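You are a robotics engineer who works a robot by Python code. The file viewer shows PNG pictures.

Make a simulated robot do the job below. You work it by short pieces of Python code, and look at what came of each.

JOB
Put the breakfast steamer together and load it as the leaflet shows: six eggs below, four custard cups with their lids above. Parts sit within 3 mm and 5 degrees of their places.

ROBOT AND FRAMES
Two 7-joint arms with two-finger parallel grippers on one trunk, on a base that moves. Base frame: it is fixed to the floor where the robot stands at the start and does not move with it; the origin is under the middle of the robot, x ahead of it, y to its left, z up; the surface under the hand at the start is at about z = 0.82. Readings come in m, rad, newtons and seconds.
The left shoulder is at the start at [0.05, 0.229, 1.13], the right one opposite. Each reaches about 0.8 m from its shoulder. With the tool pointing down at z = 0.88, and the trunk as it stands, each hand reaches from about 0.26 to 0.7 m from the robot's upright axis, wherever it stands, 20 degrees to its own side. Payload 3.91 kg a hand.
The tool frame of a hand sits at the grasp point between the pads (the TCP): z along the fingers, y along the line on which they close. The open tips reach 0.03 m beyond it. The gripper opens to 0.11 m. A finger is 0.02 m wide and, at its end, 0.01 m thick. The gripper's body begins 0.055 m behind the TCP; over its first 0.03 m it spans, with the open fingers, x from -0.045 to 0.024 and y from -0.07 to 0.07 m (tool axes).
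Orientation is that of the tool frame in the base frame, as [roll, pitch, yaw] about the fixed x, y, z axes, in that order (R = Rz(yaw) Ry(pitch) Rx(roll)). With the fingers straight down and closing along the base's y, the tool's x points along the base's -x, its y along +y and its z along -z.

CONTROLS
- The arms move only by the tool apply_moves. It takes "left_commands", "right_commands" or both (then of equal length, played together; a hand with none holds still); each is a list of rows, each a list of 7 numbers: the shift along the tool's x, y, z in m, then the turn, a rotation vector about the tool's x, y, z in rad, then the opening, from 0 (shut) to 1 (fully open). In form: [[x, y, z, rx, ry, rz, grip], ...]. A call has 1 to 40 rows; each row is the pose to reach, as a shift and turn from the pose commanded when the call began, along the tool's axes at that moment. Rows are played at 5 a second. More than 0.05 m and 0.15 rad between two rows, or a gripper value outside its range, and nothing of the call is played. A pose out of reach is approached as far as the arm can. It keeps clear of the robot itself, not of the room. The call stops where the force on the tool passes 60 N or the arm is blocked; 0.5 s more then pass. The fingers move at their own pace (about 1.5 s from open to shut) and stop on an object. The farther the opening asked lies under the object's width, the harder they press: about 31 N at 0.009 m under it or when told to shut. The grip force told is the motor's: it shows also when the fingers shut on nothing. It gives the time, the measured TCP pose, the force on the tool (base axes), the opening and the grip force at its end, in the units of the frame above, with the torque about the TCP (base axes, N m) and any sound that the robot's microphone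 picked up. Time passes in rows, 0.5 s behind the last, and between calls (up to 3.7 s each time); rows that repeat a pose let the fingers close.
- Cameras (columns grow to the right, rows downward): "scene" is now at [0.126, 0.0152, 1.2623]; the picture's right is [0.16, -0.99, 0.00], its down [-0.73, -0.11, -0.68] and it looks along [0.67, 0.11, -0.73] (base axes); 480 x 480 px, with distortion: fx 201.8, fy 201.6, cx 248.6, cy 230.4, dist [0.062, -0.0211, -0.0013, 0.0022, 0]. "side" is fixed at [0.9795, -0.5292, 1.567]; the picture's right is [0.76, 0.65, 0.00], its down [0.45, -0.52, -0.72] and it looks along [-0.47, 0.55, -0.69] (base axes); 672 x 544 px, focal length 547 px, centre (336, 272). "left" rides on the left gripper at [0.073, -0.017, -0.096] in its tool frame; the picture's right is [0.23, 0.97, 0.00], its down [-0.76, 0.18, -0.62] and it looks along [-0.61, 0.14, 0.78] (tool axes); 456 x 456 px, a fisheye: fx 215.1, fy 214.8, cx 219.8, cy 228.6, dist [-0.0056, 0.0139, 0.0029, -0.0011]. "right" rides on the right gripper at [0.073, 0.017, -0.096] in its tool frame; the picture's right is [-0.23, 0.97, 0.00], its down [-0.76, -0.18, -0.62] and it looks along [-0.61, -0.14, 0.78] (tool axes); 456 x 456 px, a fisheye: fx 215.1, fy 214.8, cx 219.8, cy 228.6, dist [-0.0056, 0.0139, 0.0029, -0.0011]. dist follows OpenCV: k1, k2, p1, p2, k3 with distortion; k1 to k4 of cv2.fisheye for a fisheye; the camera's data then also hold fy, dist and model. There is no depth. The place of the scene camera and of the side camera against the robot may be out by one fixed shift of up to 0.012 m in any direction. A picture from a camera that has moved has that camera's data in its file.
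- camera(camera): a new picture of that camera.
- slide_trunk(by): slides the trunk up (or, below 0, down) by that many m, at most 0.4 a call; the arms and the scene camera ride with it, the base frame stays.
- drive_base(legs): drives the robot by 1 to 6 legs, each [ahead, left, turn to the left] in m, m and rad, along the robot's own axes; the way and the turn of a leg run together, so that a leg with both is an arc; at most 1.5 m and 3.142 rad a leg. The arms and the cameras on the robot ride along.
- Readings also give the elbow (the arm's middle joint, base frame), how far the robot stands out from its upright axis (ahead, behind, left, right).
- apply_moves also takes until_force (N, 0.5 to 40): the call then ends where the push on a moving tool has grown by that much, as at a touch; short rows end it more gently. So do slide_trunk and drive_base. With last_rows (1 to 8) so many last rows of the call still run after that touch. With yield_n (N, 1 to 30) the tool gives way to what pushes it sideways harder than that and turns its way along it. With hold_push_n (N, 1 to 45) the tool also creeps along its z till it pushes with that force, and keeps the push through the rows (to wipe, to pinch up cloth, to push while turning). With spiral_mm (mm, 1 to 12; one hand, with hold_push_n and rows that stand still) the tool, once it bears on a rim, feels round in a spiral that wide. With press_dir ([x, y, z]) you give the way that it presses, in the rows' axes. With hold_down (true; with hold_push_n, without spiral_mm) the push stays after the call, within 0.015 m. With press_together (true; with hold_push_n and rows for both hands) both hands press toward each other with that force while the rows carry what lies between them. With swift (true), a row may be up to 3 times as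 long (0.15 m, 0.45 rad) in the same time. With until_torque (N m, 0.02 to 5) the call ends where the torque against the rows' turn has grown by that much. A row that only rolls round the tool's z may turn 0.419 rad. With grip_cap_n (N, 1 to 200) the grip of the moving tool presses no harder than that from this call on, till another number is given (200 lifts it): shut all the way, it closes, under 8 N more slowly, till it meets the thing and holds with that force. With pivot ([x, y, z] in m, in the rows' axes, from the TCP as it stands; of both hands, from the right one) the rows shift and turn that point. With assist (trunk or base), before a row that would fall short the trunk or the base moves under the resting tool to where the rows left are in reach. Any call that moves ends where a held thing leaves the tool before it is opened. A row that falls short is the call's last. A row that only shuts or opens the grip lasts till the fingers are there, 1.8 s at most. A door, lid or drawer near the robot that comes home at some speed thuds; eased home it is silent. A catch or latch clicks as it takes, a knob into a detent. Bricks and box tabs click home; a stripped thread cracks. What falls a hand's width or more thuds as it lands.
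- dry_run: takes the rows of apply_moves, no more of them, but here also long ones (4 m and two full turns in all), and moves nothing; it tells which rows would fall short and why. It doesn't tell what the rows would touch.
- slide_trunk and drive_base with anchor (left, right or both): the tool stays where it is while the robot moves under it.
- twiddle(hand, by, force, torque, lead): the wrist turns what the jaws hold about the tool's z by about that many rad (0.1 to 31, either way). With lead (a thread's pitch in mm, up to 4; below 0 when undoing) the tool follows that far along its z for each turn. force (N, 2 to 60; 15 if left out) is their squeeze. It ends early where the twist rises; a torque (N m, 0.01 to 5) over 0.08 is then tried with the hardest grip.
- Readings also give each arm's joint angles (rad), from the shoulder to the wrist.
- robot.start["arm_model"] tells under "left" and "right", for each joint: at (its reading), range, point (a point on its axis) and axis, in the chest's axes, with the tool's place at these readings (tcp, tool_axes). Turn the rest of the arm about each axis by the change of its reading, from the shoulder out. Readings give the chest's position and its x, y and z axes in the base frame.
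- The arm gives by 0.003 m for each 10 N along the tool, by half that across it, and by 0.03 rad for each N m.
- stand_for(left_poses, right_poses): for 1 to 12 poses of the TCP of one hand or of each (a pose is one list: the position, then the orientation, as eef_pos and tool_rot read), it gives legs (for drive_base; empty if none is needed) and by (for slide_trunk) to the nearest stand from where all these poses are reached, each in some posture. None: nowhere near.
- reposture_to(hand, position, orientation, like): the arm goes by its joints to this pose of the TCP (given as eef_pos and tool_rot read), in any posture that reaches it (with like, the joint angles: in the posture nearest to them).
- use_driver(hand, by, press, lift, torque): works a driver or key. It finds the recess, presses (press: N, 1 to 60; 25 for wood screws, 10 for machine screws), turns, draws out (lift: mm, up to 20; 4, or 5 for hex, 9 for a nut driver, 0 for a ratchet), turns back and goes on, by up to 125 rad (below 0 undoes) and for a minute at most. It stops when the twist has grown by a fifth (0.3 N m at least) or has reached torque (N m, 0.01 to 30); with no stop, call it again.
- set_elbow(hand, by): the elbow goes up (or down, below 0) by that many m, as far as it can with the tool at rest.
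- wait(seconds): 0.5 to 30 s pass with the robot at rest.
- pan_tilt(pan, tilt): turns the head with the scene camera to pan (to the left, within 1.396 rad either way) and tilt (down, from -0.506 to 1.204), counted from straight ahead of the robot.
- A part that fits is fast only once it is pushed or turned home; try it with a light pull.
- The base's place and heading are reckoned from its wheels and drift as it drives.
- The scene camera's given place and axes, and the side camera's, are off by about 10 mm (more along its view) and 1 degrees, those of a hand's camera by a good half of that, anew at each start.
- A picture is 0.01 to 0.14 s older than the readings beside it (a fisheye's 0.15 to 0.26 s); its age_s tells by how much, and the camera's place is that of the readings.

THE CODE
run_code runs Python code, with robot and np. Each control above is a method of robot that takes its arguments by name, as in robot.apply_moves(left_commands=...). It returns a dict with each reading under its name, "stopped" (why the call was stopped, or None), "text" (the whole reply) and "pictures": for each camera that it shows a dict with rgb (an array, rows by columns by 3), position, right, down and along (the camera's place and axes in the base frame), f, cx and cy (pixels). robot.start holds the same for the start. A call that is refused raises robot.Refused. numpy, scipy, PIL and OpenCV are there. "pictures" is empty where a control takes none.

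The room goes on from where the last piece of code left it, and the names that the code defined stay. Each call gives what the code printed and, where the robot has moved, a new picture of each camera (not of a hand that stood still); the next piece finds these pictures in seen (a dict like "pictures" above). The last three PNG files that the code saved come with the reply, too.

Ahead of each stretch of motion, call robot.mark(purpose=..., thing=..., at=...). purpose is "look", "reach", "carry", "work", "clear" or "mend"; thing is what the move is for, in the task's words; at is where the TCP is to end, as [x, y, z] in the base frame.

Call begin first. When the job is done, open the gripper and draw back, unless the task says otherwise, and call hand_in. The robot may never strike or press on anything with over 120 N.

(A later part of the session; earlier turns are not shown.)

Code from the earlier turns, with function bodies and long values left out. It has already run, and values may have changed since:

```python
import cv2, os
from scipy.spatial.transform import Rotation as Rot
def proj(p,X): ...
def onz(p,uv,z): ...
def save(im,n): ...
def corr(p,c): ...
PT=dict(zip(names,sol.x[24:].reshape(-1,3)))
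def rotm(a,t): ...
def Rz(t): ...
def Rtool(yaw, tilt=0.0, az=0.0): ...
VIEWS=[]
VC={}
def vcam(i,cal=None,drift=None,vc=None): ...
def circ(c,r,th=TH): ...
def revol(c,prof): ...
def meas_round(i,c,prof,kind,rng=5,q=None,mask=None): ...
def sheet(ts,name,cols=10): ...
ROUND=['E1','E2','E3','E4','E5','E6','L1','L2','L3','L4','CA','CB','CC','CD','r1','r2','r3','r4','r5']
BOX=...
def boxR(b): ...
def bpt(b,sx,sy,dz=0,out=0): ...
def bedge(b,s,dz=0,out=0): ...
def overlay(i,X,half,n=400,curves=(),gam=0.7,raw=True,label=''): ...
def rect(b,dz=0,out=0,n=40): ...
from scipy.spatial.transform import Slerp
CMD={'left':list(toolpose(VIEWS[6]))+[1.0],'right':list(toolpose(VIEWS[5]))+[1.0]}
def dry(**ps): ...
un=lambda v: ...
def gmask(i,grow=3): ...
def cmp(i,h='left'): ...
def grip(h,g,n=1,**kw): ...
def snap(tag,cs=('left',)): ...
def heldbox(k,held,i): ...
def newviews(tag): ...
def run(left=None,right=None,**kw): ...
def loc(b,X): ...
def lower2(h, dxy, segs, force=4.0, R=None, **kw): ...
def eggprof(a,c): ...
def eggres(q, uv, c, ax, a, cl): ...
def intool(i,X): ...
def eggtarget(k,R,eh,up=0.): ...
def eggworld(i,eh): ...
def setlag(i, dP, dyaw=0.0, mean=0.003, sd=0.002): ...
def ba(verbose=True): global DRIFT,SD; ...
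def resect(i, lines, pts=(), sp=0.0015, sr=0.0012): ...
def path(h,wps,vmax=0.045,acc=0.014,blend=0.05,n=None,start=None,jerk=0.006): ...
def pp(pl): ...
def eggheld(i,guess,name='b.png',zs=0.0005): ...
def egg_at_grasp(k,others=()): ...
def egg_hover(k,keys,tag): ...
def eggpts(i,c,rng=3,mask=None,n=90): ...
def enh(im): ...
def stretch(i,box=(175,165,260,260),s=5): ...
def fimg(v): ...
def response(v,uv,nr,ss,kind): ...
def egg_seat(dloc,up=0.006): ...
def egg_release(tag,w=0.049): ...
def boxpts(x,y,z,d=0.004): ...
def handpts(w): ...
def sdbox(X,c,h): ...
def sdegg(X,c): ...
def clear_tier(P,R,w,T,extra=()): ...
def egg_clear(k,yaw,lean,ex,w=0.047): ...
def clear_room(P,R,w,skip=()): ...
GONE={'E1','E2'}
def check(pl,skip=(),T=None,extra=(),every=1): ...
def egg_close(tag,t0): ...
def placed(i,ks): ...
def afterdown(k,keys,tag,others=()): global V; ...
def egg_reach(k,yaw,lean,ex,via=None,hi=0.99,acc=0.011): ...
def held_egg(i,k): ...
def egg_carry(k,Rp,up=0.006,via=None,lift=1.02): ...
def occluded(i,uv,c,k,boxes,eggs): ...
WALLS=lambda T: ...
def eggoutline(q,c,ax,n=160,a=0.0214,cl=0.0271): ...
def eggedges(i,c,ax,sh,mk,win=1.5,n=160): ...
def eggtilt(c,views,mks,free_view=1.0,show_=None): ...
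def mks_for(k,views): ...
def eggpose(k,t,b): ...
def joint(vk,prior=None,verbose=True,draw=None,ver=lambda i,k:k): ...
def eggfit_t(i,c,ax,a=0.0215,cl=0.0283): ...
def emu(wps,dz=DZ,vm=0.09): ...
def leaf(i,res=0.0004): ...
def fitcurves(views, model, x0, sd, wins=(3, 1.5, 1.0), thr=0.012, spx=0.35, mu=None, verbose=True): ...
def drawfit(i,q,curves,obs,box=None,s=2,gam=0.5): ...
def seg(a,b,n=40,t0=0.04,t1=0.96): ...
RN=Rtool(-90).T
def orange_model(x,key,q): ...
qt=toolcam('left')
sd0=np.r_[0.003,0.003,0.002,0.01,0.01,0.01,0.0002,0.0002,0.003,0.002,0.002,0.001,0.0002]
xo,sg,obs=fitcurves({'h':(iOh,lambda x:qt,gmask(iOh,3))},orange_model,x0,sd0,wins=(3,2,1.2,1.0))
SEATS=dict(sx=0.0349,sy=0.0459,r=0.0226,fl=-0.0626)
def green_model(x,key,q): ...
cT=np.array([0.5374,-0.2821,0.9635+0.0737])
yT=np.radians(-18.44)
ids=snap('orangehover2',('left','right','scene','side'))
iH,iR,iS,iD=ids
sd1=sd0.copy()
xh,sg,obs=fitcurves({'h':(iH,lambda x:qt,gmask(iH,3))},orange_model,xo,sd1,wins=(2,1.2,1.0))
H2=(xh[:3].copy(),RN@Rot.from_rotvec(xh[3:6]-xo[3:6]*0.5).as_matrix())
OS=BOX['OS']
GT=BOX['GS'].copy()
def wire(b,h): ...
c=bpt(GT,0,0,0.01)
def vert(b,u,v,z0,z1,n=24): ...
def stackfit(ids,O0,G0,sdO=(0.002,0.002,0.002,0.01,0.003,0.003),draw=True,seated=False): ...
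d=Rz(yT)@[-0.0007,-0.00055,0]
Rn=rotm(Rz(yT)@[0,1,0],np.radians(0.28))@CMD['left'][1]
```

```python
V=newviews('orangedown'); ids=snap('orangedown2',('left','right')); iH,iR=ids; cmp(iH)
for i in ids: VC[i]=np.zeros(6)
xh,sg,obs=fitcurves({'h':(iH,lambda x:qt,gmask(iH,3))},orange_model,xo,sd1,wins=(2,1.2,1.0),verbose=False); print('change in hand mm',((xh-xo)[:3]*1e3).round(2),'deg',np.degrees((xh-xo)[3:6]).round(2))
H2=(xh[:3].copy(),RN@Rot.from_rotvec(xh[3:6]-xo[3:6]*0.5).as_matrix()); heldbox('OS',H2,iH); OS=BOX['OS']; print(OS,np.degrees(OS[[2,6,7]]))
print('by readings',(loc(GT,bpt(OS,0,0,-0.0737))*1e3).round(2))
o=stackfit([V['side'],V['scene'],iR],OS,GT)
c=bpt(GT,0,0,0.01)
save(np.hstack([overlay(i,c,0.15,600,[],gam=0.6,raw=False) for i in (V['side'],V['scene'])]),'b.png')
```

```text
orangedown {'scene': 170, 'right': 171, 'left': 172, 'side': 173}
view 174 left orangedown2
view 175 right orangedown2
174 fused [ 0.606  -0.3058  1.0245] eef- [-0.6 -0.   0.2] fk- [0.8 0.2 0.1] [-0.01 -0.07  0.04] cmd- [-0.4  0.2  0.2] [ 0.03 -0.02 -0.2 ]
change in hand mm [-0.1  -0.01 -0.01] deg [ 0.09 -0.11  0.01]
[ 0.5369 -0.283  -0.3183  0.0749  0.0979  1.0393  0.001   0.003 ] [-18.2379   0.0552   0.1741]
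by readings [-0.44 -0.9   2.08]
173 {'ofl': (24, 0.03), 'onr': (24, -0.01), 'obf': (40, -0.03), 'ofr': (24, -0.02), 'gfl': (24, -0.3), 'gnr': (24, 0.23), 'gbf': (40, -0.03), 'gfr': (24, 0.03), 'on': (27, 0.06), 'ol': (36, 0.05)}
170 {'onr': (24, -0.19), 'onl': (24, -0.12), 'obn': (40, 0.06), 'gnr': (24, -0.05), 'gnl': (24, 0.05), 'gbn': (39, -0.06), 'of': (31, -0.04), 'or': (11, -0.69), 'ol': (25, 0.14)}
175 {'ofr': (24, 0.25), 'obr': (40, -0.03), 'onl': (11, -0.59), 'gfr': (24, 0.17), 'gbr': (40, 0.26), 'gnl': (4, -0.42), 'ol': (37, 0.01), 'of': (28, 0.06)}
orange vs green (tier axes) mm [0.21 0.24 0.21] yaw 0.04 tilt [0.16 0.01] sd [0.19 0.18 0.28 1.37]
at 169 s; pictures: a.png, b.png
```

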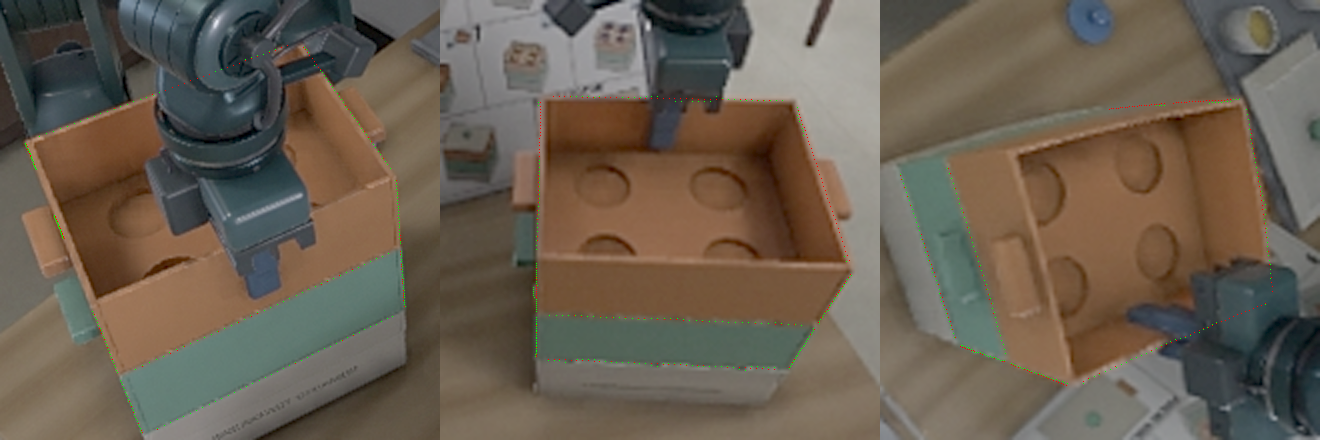

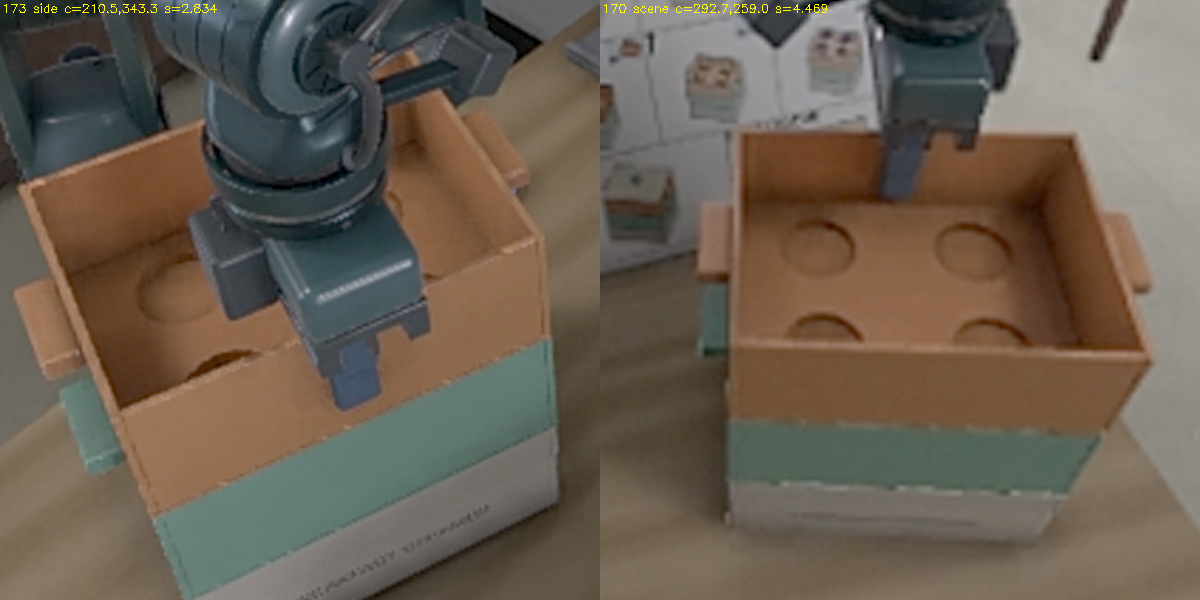

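```python
robot.mark(purpose='clear',thing='orange tier',at=(CMD['left'][0]+[0,0,0.07]).tolist())
r=grip('left',0.25)
iOr,=snap('orangerel'); VC[iOr]=np.zeros(6); cmp(iOr)
xr,sg,obs=fitcurves({'h':(iOr,lambda x:qt,gmask(iOr,3))},orange_model,xo,sd1,wins=(3,2,1.2,1.0),verbose=False); print('change vs hand mm',((xr-xh)[:3]*1e3).round(2),'deg',np.degrees((xr-xh)[3:6]).round(2))
H2=(xr[:3].copy(),RN@Rot.from_rotvec(xr[3:6]-xo[3:6]*0.5).as_matrix()); heldbox('OS',H2,iOr); OS=BOX['OS']; print(OS,np.degrees(OS[[2,6,7]]))
cand=[]
for i,v in enumerate(VIEWS):
    if v['cam'] not in('left','scene'): continue
    q=vcam(i); gm=gmask(i,3)
    for k in ('CA','CB','CC','CD'):
        uv=proj(q,PT[k][None]-[[0,0,0],[0,0,0.04]]); d=np.linalg.norm(PT[k]-q['position'])
        if v['cam']=='left' and np.isfinite(uv).all() and (np.hypot(*(uv-[219.8,228.6]).T)<215).all() and gm(uv).all() and d<0.33: cand.append((round(d,3),i,k))
cand.sort(); print(cand)
sheet([overlay(i,PT[k]-[0,0,0.02],0.045,330,[circ(PT[k],0.025)],gam=0.6,raw=False,label=k) for d,i,k in cand[:8]]+[overlay(i,PT[k]-[0,0,0.02],0.045,330,[circ(PT[k],0.025)],gam=0.6,raw=False,label=k) for i,k in ((173,'CC'),(173,'CB'),(156,'CC'),(156,'CD'))],'a.png',4)
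```

```text
t 169.6 left 1 rows at [ 0.6054 -0.3058  1.0248] err mm [-0.3 -0.2  0.1] deg [-0.04  0.09  0.21] F [0.1, -0.7, -0.2] T [0.01, 0.0, 0.0] w 0.0273 0.1 q [1.531, 0.051, -1.726, 1.126, 1.606, -1.414, -0.368] elb [0.5715, -0.0132, 1.2597] chest 1.277
['left_mean force: [-0.04, 0.01, -0.23]']
view 176 left orangerel
176 fused [ 0.6061 -0.3058  1.0246] eef- [-0.7 -0.   0.2] fk- [0.9 0.3 0.1] [-0.01 -0.07  0.08] cmd- [-0.5  0.2  0.1] [ 0.04 -0.01 -0.21]
change vs hand mm [-0.07 -0.29  0.35] deg [ 0.11 -0.2   0.  ]
[ 0.5366 -0.2829 -0.3179  0.0749  0.0979  1.039   0.0028 -0.0007] [-18.2149   0.1604  -0.0421]
[(np.float64(0.142), 74, 'CC'), (np.float64(0.142), 76, 'CC'), (np.float64(0.142), 99, 'CD'), (np.float64(0.142), 101, 'CD'), (np.float64(0.303), 6, 'CC')]
at 170 s; pictures: scene, left, side, a.png
```

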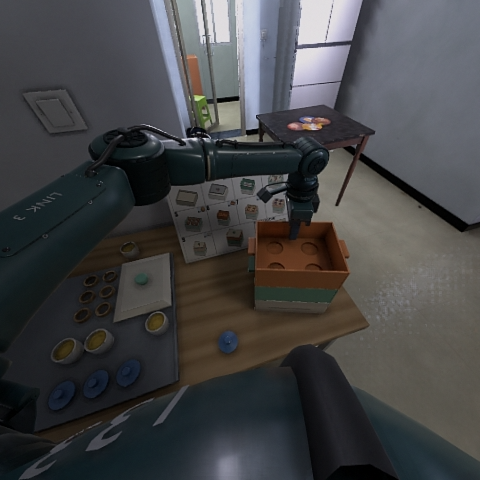

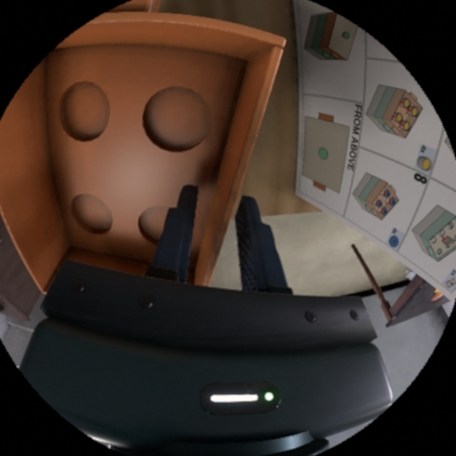

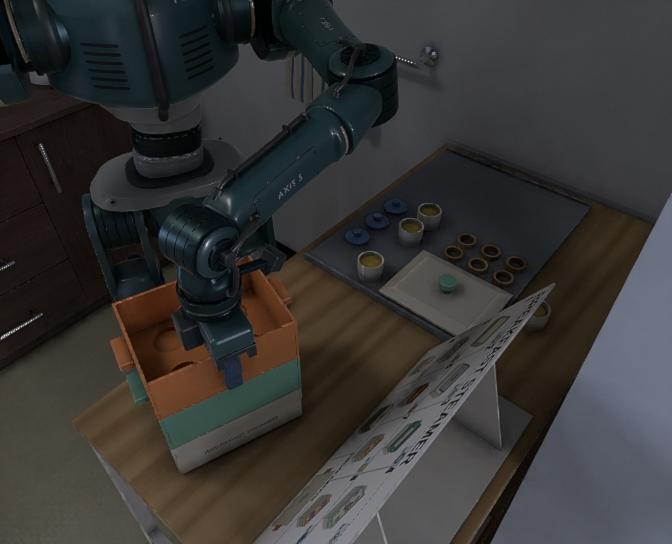

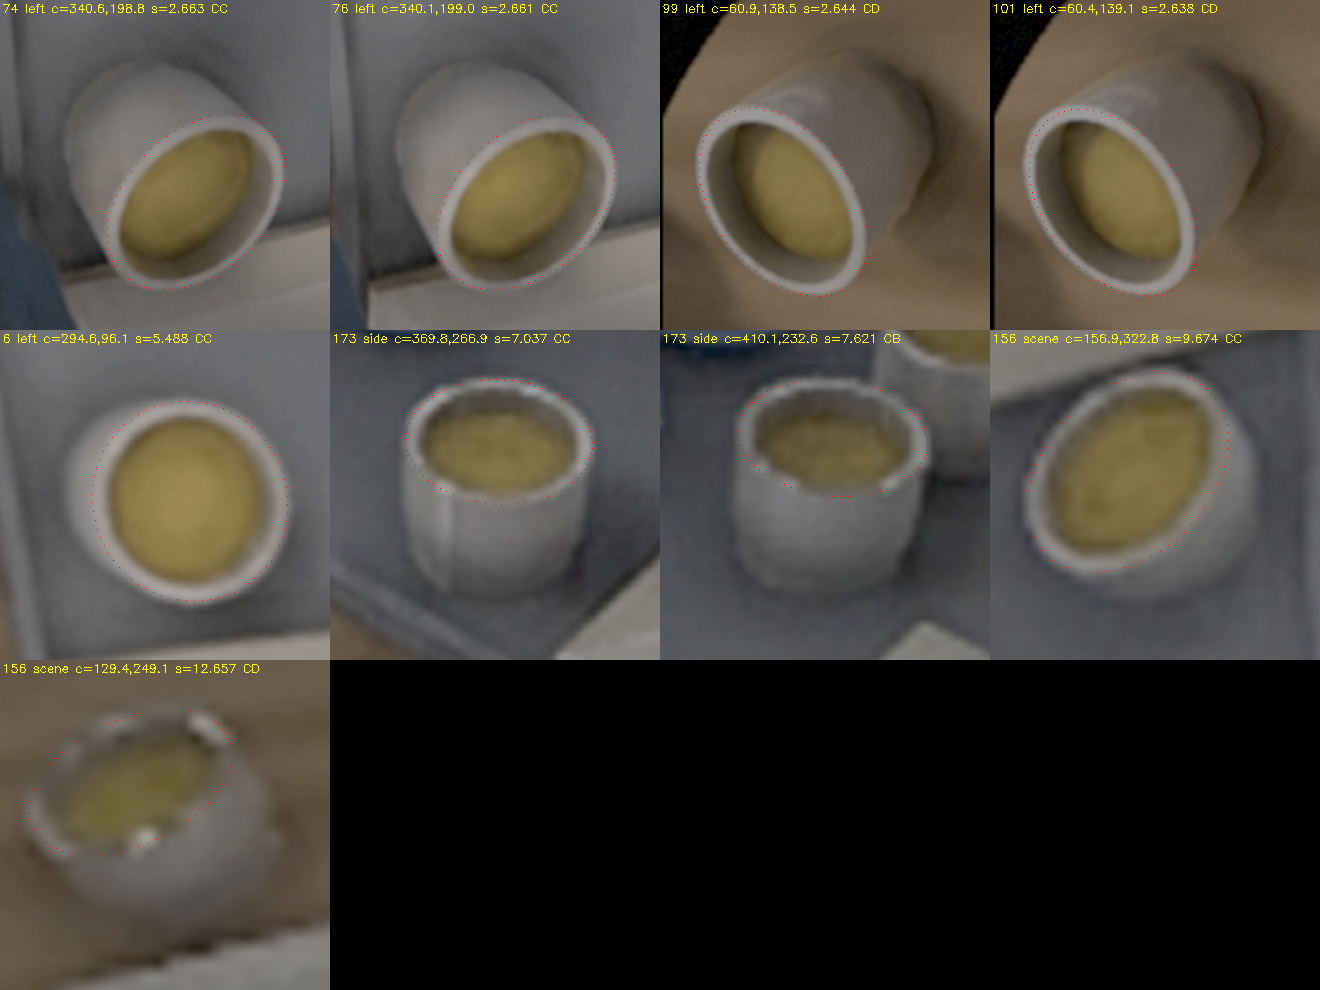

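```python
def cupwire(c,h=0.038,fh=0.008,fr=0.0215): return [circ(c,0.025),circ(c,0.0213),circ(c-[0,0,h-fh],0.025),circ(c-[0,0,h],fr)]
ims=[]
for i,k in ((74,'CC'),(99,'CD')):
    m=meas_round(i,PT[k],[(0.0232,0)],'ridge',rng=4); c=onz(vcam(i),m['uv'],PT[k][2]); print(c-PT[k],m['scale'])
    ims.append(overlay(i,c-[0,0,0.02],0.042,660,cupwire(c),gam=0.45,raw=False,label=k))
save(np.hstack(ims),'a.png')
save(np.hstack([overlay(173,PT[k]-[0,0,0.02],0.042,440,cupwire(PT[k])[2:] if n==0 else [],gam=0.6,raw=False,label=k) for n,k in enumerate(('CC','CC','CB'))]),'b.png')
```

```text
[ 0.0001 -0.0002  0.    ] 0.9995103377970623
[-0.     -0.0007  0.    ] 0.9887428942463855
at 170 s; pictures: a.png, b.png
```

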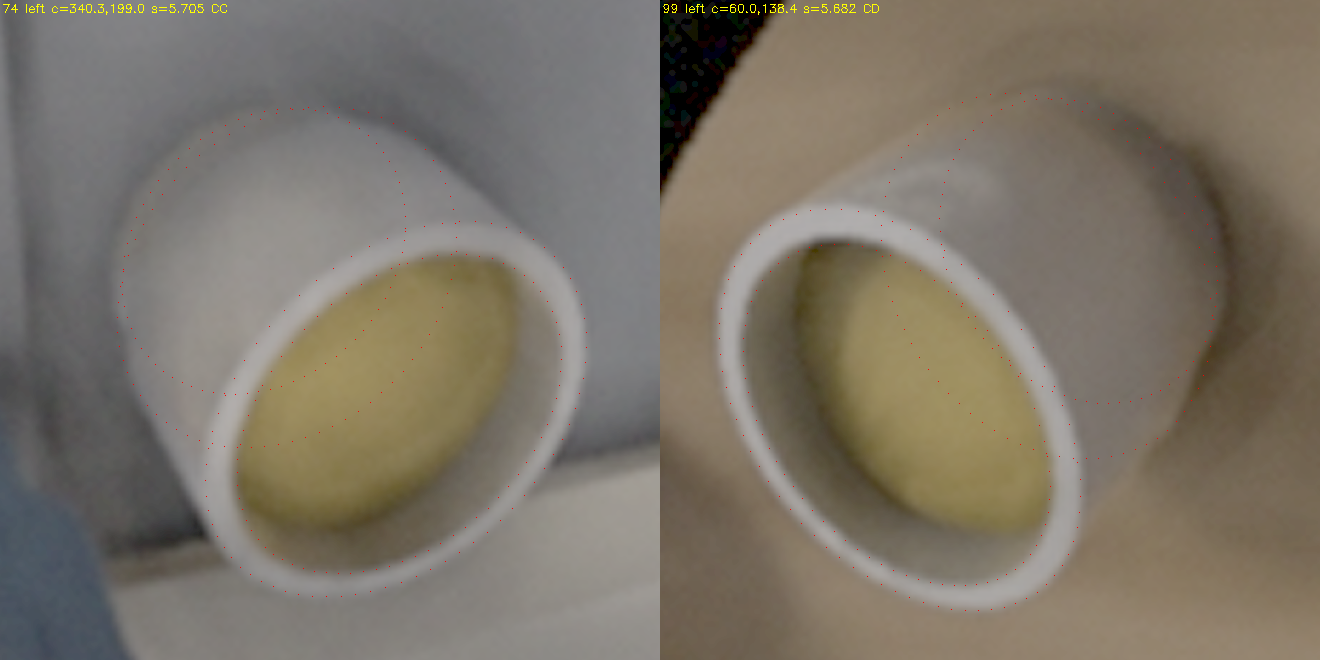

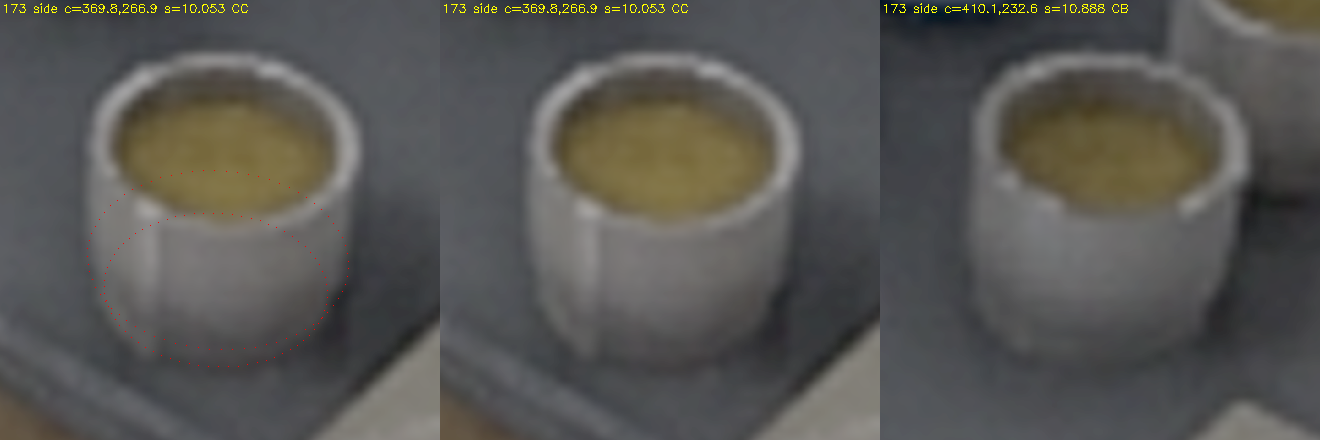

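```python
OS=BOX['OS']=np.array([0.5367,-0.2828,np.radians(-18.25),0.0749,0.0979,1.0387,0,0])
def seat(k,b=None,dz=0.): 
    b=OS if b is None else b
    return bpt(b,0,0)+boxR(b)@[SEATS['sx']*(1 if k[0]=='f' else -1),SEATS['sy']*(1 if k[1]=='l' else -1),SEATS['fl']+dz]
for k in ('fr','fl','nr','nl'): print(k,seat(k))
CT=0.010
P0_,R0_,g0=CMD['left']; Pg=PT['CC']+[0,0,CT]; Rg=Rtool(-25)
pl=path('left',[(P0_+[0,0,0.085],R0_,0.3),((0.58,-0.08,1.085),Rtool(-62),0.5),(Pg+[0,0,0.09],Rg,0.6),(Pg,Rg,0.6)],blend=[0.035,0.1,0.045],jerk=0.003)
pp(pl); check(pl,T=OS); dry(left=pl)
```

```text
fr [ 0.5555 -0.3373  0.9761]
fl [ 0.5842 -0.2501  0.9761]
nr [ 0.4892 -0.3155  0.9761]
nl [ 0.5179 -0.2283  0.9761]
[[   0.606   -0.306    1.032 -108.416    0.254]
 [   0.606   -0.306    1.052 -108.416    0.266]
 [   0.606   -0.305    1.085 -108.416    0.287]
 [   0.603   -0.282    1.105 -103.37     0.322]
 [   0.599   -0.245    1.103  -95.935    0.354]
 [   0.595   -0.209    1.099  -88.499    0.386]
 [   0.591   -0.173    1.095  -81.063    0.418]
 [   0.586   -0.137    1.09   -73.626    0.45 ]
 [   0.58    -0.102    1.081  -66.19     0.482]
 [   0.573   -0.067    1.068  -58.753    0.509]
 [   0.564   -0.031    1.05   -51.317    0.529]
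 [   0.553    0.004    1.028  -43.953    0.549]
 [   0.542    0.039    1.005  -36.554    0.569]
 [   0.532    0.071    0.977  -29.657    0.587]
 [   0.526    0.09     0.944  -25.       0.6  ]
 [   0.525    0.093    0.913  -25.       0.6  ]
 [   0.525    0.093    0.894  -25.       0.6  ]
 [   0.525    0.093    0.884  -25.       0.6  ]
 [   0.525    0.093    0.879  -25.       0.6  ]
 [   0.525    0.093    0.878  -25.       0.6  ]]
clear mm {'CC': (7, 16), 'tier_f': (11, 0), 'tier_l': (26, 6), 'table': (28, 19), 'tier_n': (60, 7), 'CB': (61, 17), 'L3': (68, 18)}
dry {'left': 20} every row is in reach
at 170 s; pictures: scene, side
```

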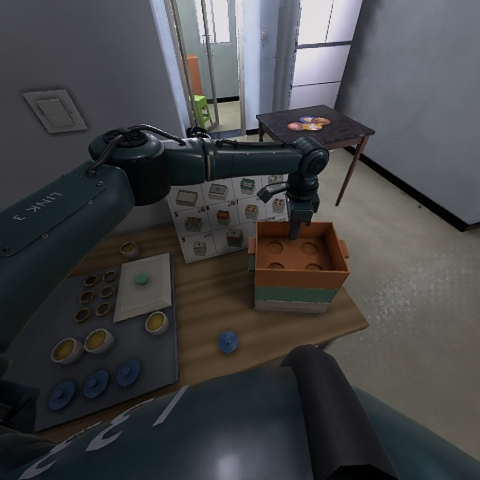

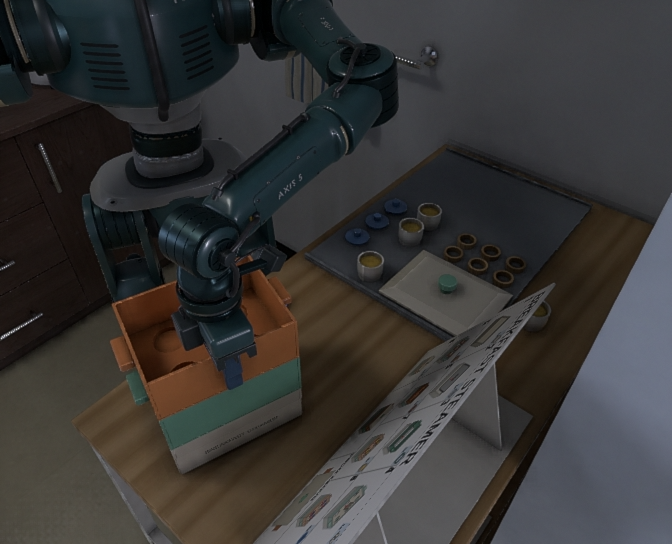

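```python
robot.mark(purpose='reach',thing='custard cup',at=Pg.tolist())
r=run(left=pl)
def cup_model(x,key,q):
    # x: rim centre in the tool frame, tilt about tool x,y, outer and inner radius
    R=Rot.from_rotvec([x[3],x[4],0]).as_matrix(); T=lambda P:P@R.T+x[:3]
    return [('out',T(circ([0,0,0],x[5])),'edge'),('in',T(circ([0,0,0],x[6])),'edge')]
def cupfit(i,t0,sdz=0.0005,sdt=0.003,name='a.png',rad=(0.025,0.0213),sdr=0.0002):
    gm=gmask(i,2); q=qt
    m=meas_round(i,np.array(t0,float),[(0.0232,0)],'ridge',rng=6,q=q,mask=gm)
    t=onz(q,m['uv'],t0[2]) if m else np.array(t0)
    x,sg,obs=fitcurves({'h':(i,lambda x:qt,gm)},cup_model,np.r_[t,0,0,rad],[0.002,0.002,sdz,sdt,sdt,sdr,sdr],wins=(1.5,1.2,1.0),thr=0.01)
    print('cup in tool',(x[:3]*1e3).round(2),'tilt',np.degrees(x[3:5]).round(1),'r',(x[5:]*1e3).round(2),'sd',(sg[:3]*1e3).round(2))
    c=proj(qt,x[:3]); im=drawfit(i,qt,cup_model(x,'h',qt),obs['h'],(c[0]-70,c[1]-80,c[0]+70,c[1]+60),4,0.6)
    if name: save(im,name)
    return x
V=newviews('CCgrasp'); il,=snap('CCgrasp2'); VC[il]=np.zeros(6); cmp(il); print(intool(il,PT['CC'])*1e3)
xc=cupfit(il,intool(il,PT['CC']))
```

```text
t 173.8 left 20 rows at [0.5237 0.0924 0.8761] err mm [-1.3 -0.4 -2. ] deg [-0.06  0.09  0.1 ] F [-0.9, -0.1, -0.1] T [-0.03, 0.01, 0.01] w 0.0656 0.0 q [1.255, 1.265, -2.061, 2.199, 0.96, -1.025, 1.143] elb [0.5133, 0.3461, 1.2314] chest 1.2753
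CCgrasp {'scene': 177, 'right': 178, 'left': 179, 'side': 180}
view 181 left CCgrasp2
181 fused [0.5242 0.0927 0.8767] eef- [-0.5 -0.3 -0.6] fk- [0.6 0.5 0. ] [ 0.05  0.03 -0.  ] cmd- [0.8 0.1 1.4] [ 0.08 -0.09 -0.07]
[-0.7151  0.4042  8.5737]
h {'out': (69, 0.0), 'in': (72, -0.05)}
cup in tool [ 0.43 -0.6   8.86] tilt [-0. -0.] r [24.52 21.63] sd [0.28 0.07 0.39]
at 174 s; pictures: scene, left, side, a.png
```

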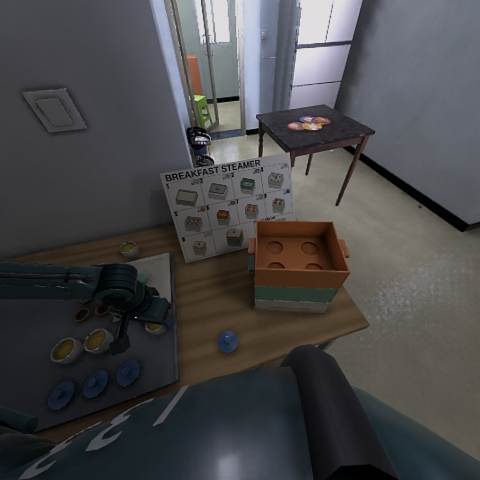

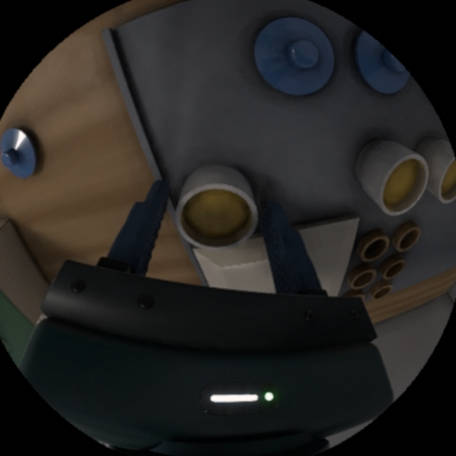

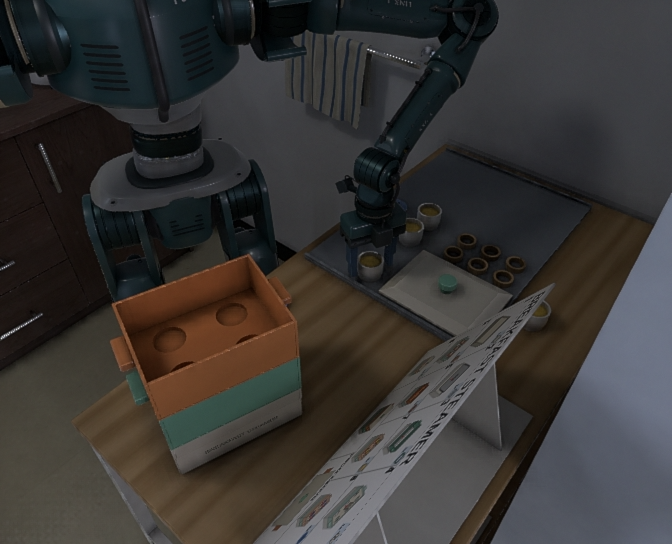

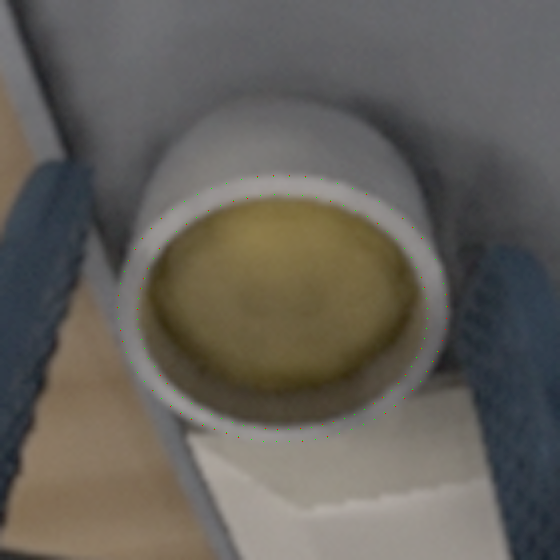

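```python
iCCg=il
robot.mark(purpose='reach',thing='custard cup',at=CMD['left'][0].tolist())
r=grip('left',0.0,grip_cap_n=12)
il,=snap('CCheld'); VC[il]=np.zeros(6); cmp(il)
xc=cupfit(il,xc[:3],rad=(0.0246,0.0216))
```

```text
t 175.2 left 1 rows at [0.5238 0.0928 0.8761] err mm [-1.2  0.  -2. ] deg [-0.24  0.11 -0.01] F [-0.6, -0.2, 0.4] T [0.01, 0.0, 0.02] w 0.0493 11.0 q [1.255, 1.267, -2.059, 2.199, 0.96, -1.023, 1.14] elb [0.5131, 0.3431, 1.2325] chest 1.2753
['left_mean force: [-0.1, -0.01, 0.23]']
view 182 left CCheld
182 fused [0.5245 0.0929 0.8768] eef- [-0.7 -0.1 -0.7] fk- [1.  0.2 0.3] [ 0.01 -0.04  0.  ] cmd- [ 0.6 -0.1  1.3] [ 0.21 -0.07 -0.01]
h {'out': (47, -0.05), 'in': (59, -0.0)}
cup in tool [-0.33  0.06  8.32] tilt [-0. -0.] r [24.72 21.86] sd [0.29 0.08 0.39]
at 175 s; pictures: scene, left, side, a.png
```

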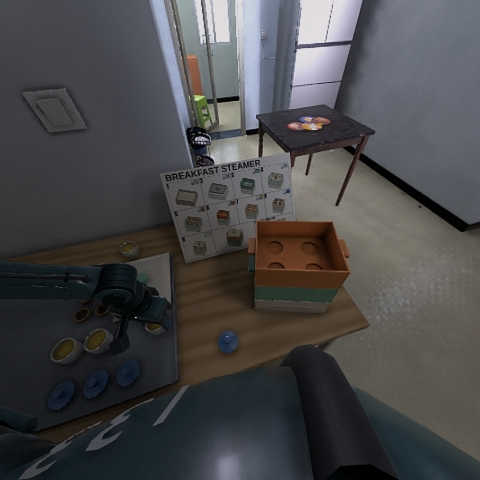

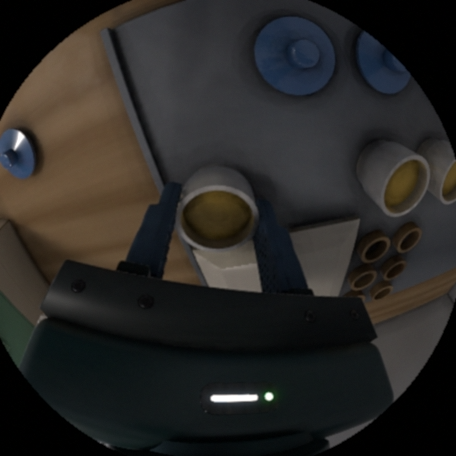

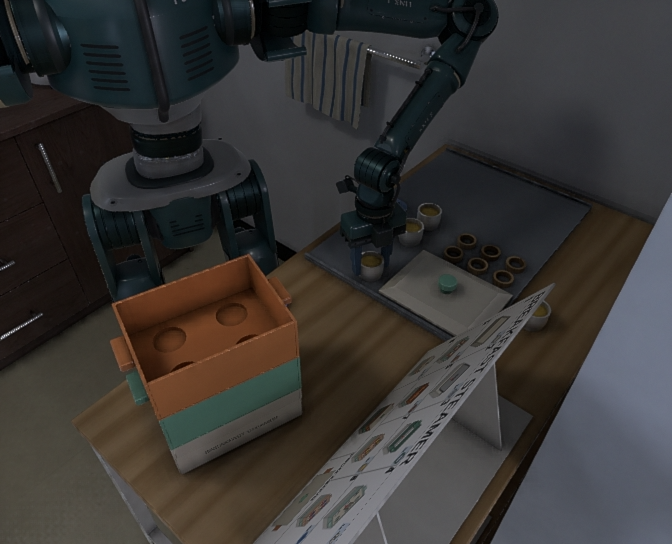

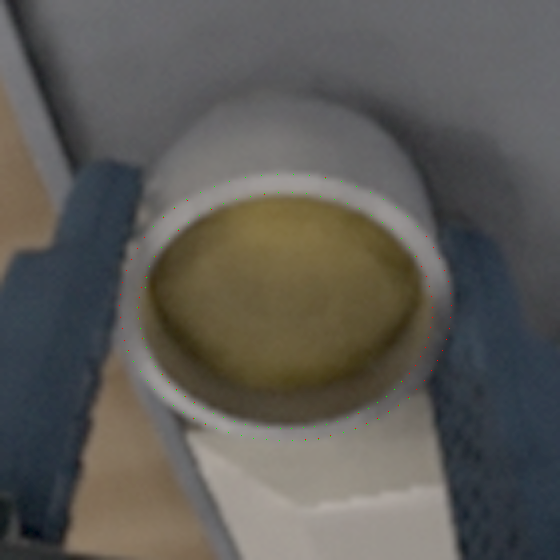

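```python
CH=0.038
def cuppts(t): return revol(t,[(0.025,z) for z in np.arange(0,0.0241,0.004)]+[(0.0235,0.031),(0.0215,CH),(0.012,CH)])
def held_clear(pl,pts,T,skip=()):
    best={}
    for j,(P,R,g) in enumerate(pl):
        X=pts@R.T+P; Lc=(X-bpt(T,0,0))@Rz(T[2]); o={}
        for n,c,h in [('n',(-0.0731,0,-0.11),(0.0019,0.098,0.11)),('f',(0.0731,0,-0.11),(0.0019,0.098,0.11)),('l',(0,0.0961,-0.11),(0.075,0.0019,0.11)),('r',(0,-0.0961,-0.11),(0.075,0.0019,0.11)),('hl',(0,0.105,-0.018),(0.026,0.009,0.006))]:
            o[n]=sdbox(Lc,np.array(c),np.array(h)).min()
        for k in ROUND:
            if k[0] in 'CL' and k not in GONE and k not in skip: o[k]=np.maximum(np.hypot(*(X[:,:2]-PT[k][:2]).T)-0.0255,X[:,2]-PT[k][2]-(0.015 if k[0]=='L' else 0.0)).min()
        if 'lid' not in GONE: o['biglid']=min(sdbox(X,np.array([0.666,0.138,0.838]),np.array([0.099,0.076,0.012])).min(),sdbox(X,np.array([0.666,0.139,0.855]),np.array([0.016,0.016,0.016])).min())
        for k,v in o.items():
            if k not in best or v<best[k][0]: best[k]=(v,j)
    print('held clear mm',{k:(round(v*1e3),j) for k,(v,j) in sorted(best.items(),key=lambda t:t[1][0])[:6]})
def dense(pl,start,n=4):
    out=[]; a=start
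    for b in pl:
        sl=Slerp([0,1],Rot.from_matrix([a[1],b[1]]))
        for t in np.arange(1,n+1)/n: out.append((a[0]+(b[0]-a[0])*t,sl(t).as_matrix(),a[2]+(b[2]-a[2])*t))
        a=b
    return out
def cup_carry(k,sk,t,via,yaw=None,up=0.005,lift=0.10):
    Rp=Rtool(np.degrees(OS[2]) if yaw is None else yaw); Ph=seat(sk,dz=up+CH)-Rp@t; P0_,R0_,_=CMD['left']
    top=np.r_[Ph[:2],1.128]; sl=Slerp([0,1],Rot.from_matrix([R0_,Rp]))
    wps=[(P0_+[0,0,lift],R0_,0)]+[(np.array(v[0]),sl(v[1]).as_matrix(),0) for v in via]+[(top,Rp,0),(Ph,Rp,0)]
    pl=path('left',wps,vmax=0.04,acc=0.011,blend=[0.05]+[0.1]*len(via)+[0.03],jerk=0.003)
    dp=dense(pl,CMD['left'],3); held_clear(dp,cuppts(t),OS,(k,)); check([(p[0],p[1],0.45) for p in dp],skip=(k,),T=OS); dry(left=pl); return pl
tC=np.array([0.0,0.0,0.0086])
pl=cup_carry('CC','fr',tC,[((0.555,-0.09,1.125),0.7)]); pp(pl)
```

```text
held clear mm {'f': (11, 53), 'biglid': (17, 0), 'r': (23, 53), 'l': (37, 34), 'hl': (46, 33), 'n': (50, 34)}
clear mm {'tier_r': (10, 58), 'tier_f': (26, 58), 'table': (29, 0), 'tier_l': (51, 33), 'tier_n': (59, 32), 'CB': (66, 0), 'L3': (68, 0)}
dry {'left': 22} every row is in reach
[[  0.525   0.093   0.884 -25.      0.   ]
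 [  0.525   0.093   0.9   -25.      0.   ]
 [  0.525   0.093   0.926 -25.      0.   ]
 [  0.526   0.086   0.961 -25.      0.   ]
 [  0.529   0.066   0.994 -24.313   0.   ]
 [  0.534   0.039   1.021 -23.597   0.   ]
 [  0.539   0.009   1.045 -22.842   0.   ]
 [  0.544  -0.021   1.069 -22.045   0.   ]
 [  0.548  -0.053   1.09  -21.182   0.   ]
 [  0.551  -0.088   1.105 -20.337   0.   ]
 [  0.553  -0.125   1.116 -19.967   0.   ]
 [  0.555  -0.163   1.123 -19.65    0.   ]
 [  0.555  -0.202   1.126 -19.35    0.   ]
 [  0.555  -0.241   1.127 -19.042   0.   ]
 [  0.555  -0.279   1.127 -18.726   0.   ]
 [  0.555  -0.318   1.124 -18.411   0.   ]
 [  0.555  -0.337   1.095 -18.25    0.   ]
 [  0.555  -0.337   1.064 -18.25    0.   ]
 [  0.555  -0.337   1.044 -18.25    0.   ]
 [  0.555  -0.337   1.033 -18.25    0.   ]
 [  0.555  -0.337   1.029 -18.25    0.   ]
 [  0.555  -0.337   1.028 -18.25    0.   ]]
at 175 s; pictures: scene, side
```

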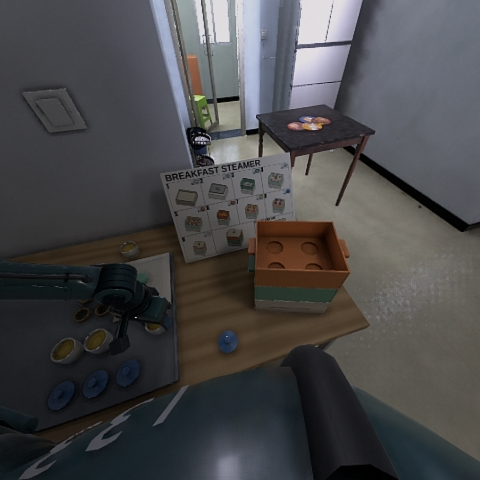

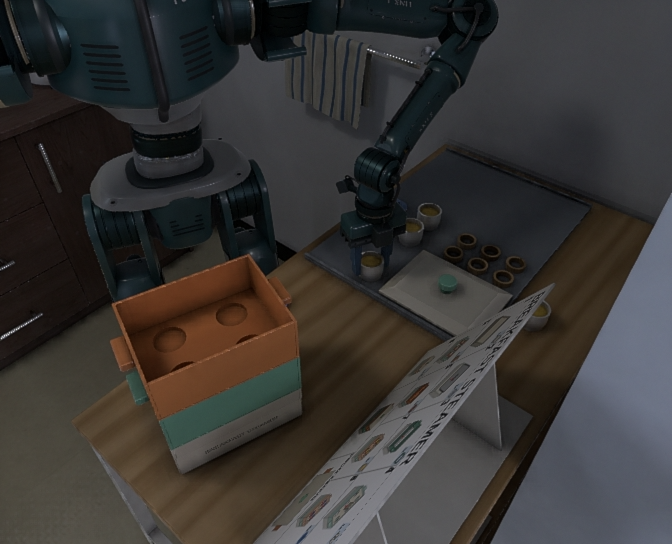

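```python
def cup_carry(k,sk,t,via,yaw=None,up=0.005,lift=0.10,vmax=0.036):
    Rp=Rtool(np.degrees(OS[2]) if yaw is None else yaw); Ph=seat(sk,dz=up+CH)-Rp@t; P0_,R0_,_=CMD['left']
    top=np.r_[Ph[:2],1.135]; sl=Slerp([0,1],Rot.from_matrix([R0_,Rp]))
    wps=[(P0_+[0,0,lift],R0_,0)]+[(np.array(v[0]),sl(v[1]).as_matrix(),0) for v in via]+[(top,Rp,0),(Ph,Rp,0)]
    pl=path('left',wps,vmax=vmax,acc=0.011,blend=[0.05]+[0.1]*len(via)+[0.042],jerk=0.003)
    dp=dense(pl,CMD['left'],3); held_clear(dp,cuppts(t),OS,(k,)); check([(p[0],p[1],0.45) for p in dp],skip=(k,),T=OS); rr=dry(left=pl); return pl,rr['text'].startswith('every row')
pl,ok=cup_carry('CC','fr',tC,[((0.555,-0.09,1.125),0.7)]); assert ok
robot.mark(purpose='carry',thing='custard cup',at=pl[-1][0].tolist())
r=run(left=pl); GONE.add('CC')
```

```text
held clear mm {'f': (11, 56), 'biglid': (17, 0), 'r': (23, 56), 'l': (39, 36), 'hl': (48, 34), 'n': (52, 36)}
clear mm {'tier_r': (10, 61), 'tier_f': (26, 61), 'table': (30, 0), 'tier_l': (53, 34), 'tier_n': (60, 34), 'CB': (66, 0), 'L3': (68, 0)}
dry {'left': 23} every row is in reach
t 180.1 left 23 rows at [ 0.5544 -0.3369  1.0252] err mm [-1.1  0.4 -2.5] deg [-0.14 -0.13 -0.06] F [-0.1, 0.4, -1.2] T [-0.01, -0.03, 0.0] w 0.0493 10.4 q [1.546, -0.054, -1.744, 1.145, 1.62, -1.401, 1.323] elb [0.5556, -0.0421, 1.2666] chest 1.2757
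at 180 s; pictures: scene, left, side
```

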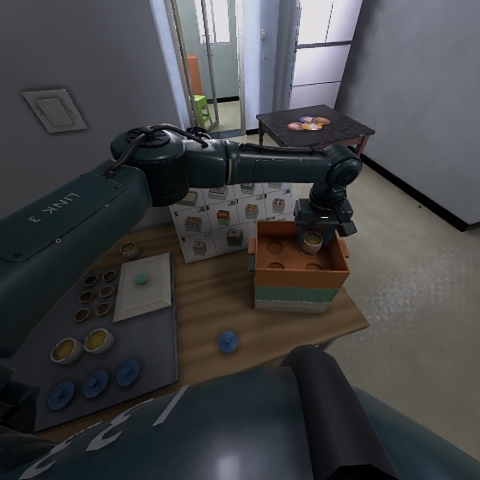

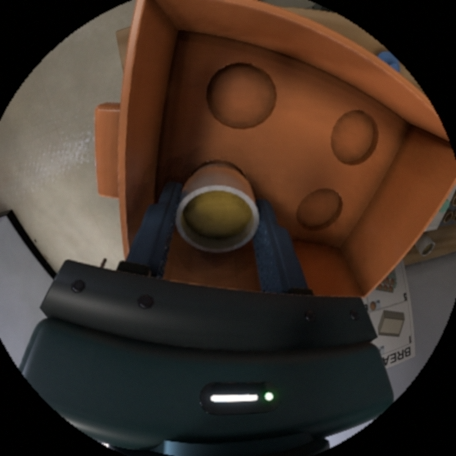

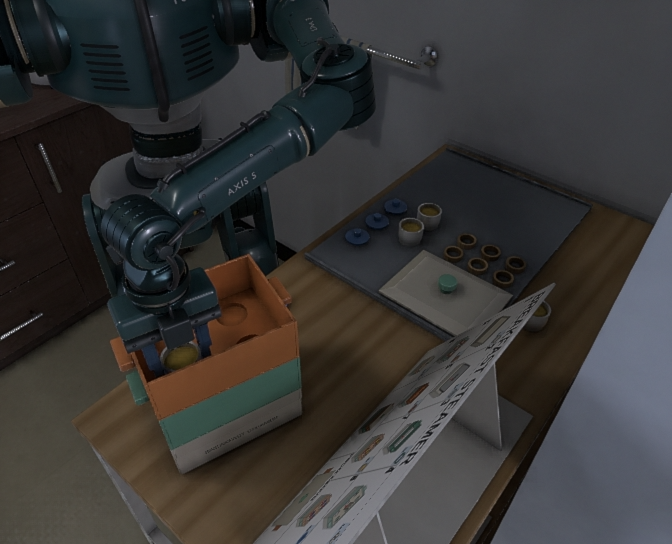

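```python
FILLED={}; LIDDED={}
def hullmask(q,ptsets,grow=2):
    M=np.zeros((700,700),np.uint8)
    for X in ptsets:
        uv=proj(q,X); uv=uv[np.isfinite(uv).all(1)]
        if len(uv)>3: cv2.fillConvexPoly(M,cv2.convexHull(np.clip(uv,-2000,2000).round().astype(np.int32)),1)
    M=cv2.dilate(M,np.ones((2*grow+1,2*grow+1),np.uint8))
    return lambda uv:M[np.clip(np.nan_to_num(uv[:,1]).round().astype(int),0,699),np.clip(np.nan_to_num(uv[:,0]).round().astype(int),0,699)]==0
def through(q,b,X,m=0.002):
    c=loc(b,q['position']); L=(X-bpt(b,0,0))@Rz(b[2]); t=(0-c[2])/(L[:,2]-c[2]); p=c+t[:,None]*(L-c)
    return (np.abs(p[:,0])<b[3]-0.004-m)&(np.abs(p[:,1])<b[4]-0.004-m)
def upcup(c): return revol(c,[(0.025,0),(0.025,-0.024),(0.0215,-CH)])
def tierfit(i,held=None,b0=None,name='a.png',use_seats=True,verbose=True):
    q=vcam(i); b0=(OS if b0 is None else b0).copy(); gm=gmask(i,3)
    occ=[upcup(c) for c in FILLED.values()]+[revol(c,[(0.0255,0),(0.0255,0.004),(0.008,0.016)]) for c in LIDDED.values()]
    if held is not None: occ.append(np.array([eggworld(i,p) for p in held]))
    hm=hullmask(q,occ,3); mk=lambda uv:gm(uv)&hm(uv); cl=loc(b0,q['position'])
    def bb(x):
        b=b0.copy(); b[[0,1,5,2,6,7]]+=x[:6]; return b
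    def model(x,key,q):
        b=bb(x); C=[]
        for s,vis in (('n',cl[0]>-0.075),('f',cl[0]<0.075),('l',cl[1]<0.098),('r',cl[1]>-0.098)):
            X=seg(*bedge(b,s,0,x[6] if vis else -0.004),60); L=(seg(*bedge(b0,s),60)-bpt(b0,0,0))@Rz(b0[2])
            if vis: C.append((s,X,'edge',None if s in'nf' else np.abs(L[:,0])>0.04))
        if use_seats:
            for k in ('fr','fl','nr','nl'):
                if k not in FILLED: C.append((k,circ([0,0,0],0.0228)@boxR(b).T+seat(k,b),'edge',through(q,b0,circ(seat(k,b0),0.0228))))
        return C
    x,sg,obs=fitcurves({'h':(i,lambda x:q,mk)},model,np.zeros(7),[0.002,0.002,0.0015,0.005,0.002,0.002,0.0001],wins=(3,2,1.2,1.0),verbose=verbose)
    b=bb(x); print('tier vs model (tier axes) mm',(loc(b0,bpt(b,0,0))*1e3).round(2),'deg',np.degrees(x[3:6]).round(2),'sd',(sg[:3]*1e3).round(2))
    if name: save(drawfit(i,q,model(x,'h',q),obs['h'],(0,0,456,320),2.5,0.6),name)
    return b
def cup_off(i,sk,t0,**kw):
    xc=cupfit(i,t0,rad=(0.0247,0.0218),sdz=0.0002,name='b.png'); t=xc[:3]
    b=tierfit(i,cuppts(t)[::3],**kw); foot=eggworld(i,t+[0,0,CH]); off=loc(b,foot)-loc(b,seat(sk,b)); print('foot off seat (tier axes, z over floor) mm',(off*1e3).round(2),'by readings',((loc(OS,foot)-loc(OS,seat(sk)))*1e3).round(2)); return off,t,b
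V=newviews('CChover'); il,=snap('CChover2'); VC[il]=np.zeros(6); cmp(il)
off,t,b=cup_off(il,'fr',tC)
```

```text
CChover {'scene': 183, 'right': 184, 'left': 185, 'side': 186}
view 187 left CChover2
187 fused [ 0.5554 -0.3369  1.0259] eef- [-1.   0.  -0.7] fk- [ 0.7 -0.2 -0.2] [0.01 0.08 0.04] cmd- [ 0.  -0.4  1.8] [0.18 0.03 0.02]
h {'out': (47, 0.0), 'in': (59, -0.01)}
cup in tool [-0.54  0.07  8.57] tilt [-0.  0.] r [24.73 21.93] sd [0.14 0.06 0.19]
h {'n': (12, 0.05), 'f': (0, None), 'l': (13, -0.39), 'r': (13, -0.16), 'fr': (18, -0.1), 'fl': (70, -0.03), 'nr': (72, 0.01), 'nl': (72, 0.02)}
tier vs model (tier axes) mm [-0.43  0.47 -1.81] deg [-0.    0.15 -0.11] sd [0.08 0.07 0.09]
foot off seat (tier axes, z over floor) mm [ 0.76 -0.33  5.07] by readings [0.45 0.31 3.21]
at 180 s; pictures: b.png, a.png
```

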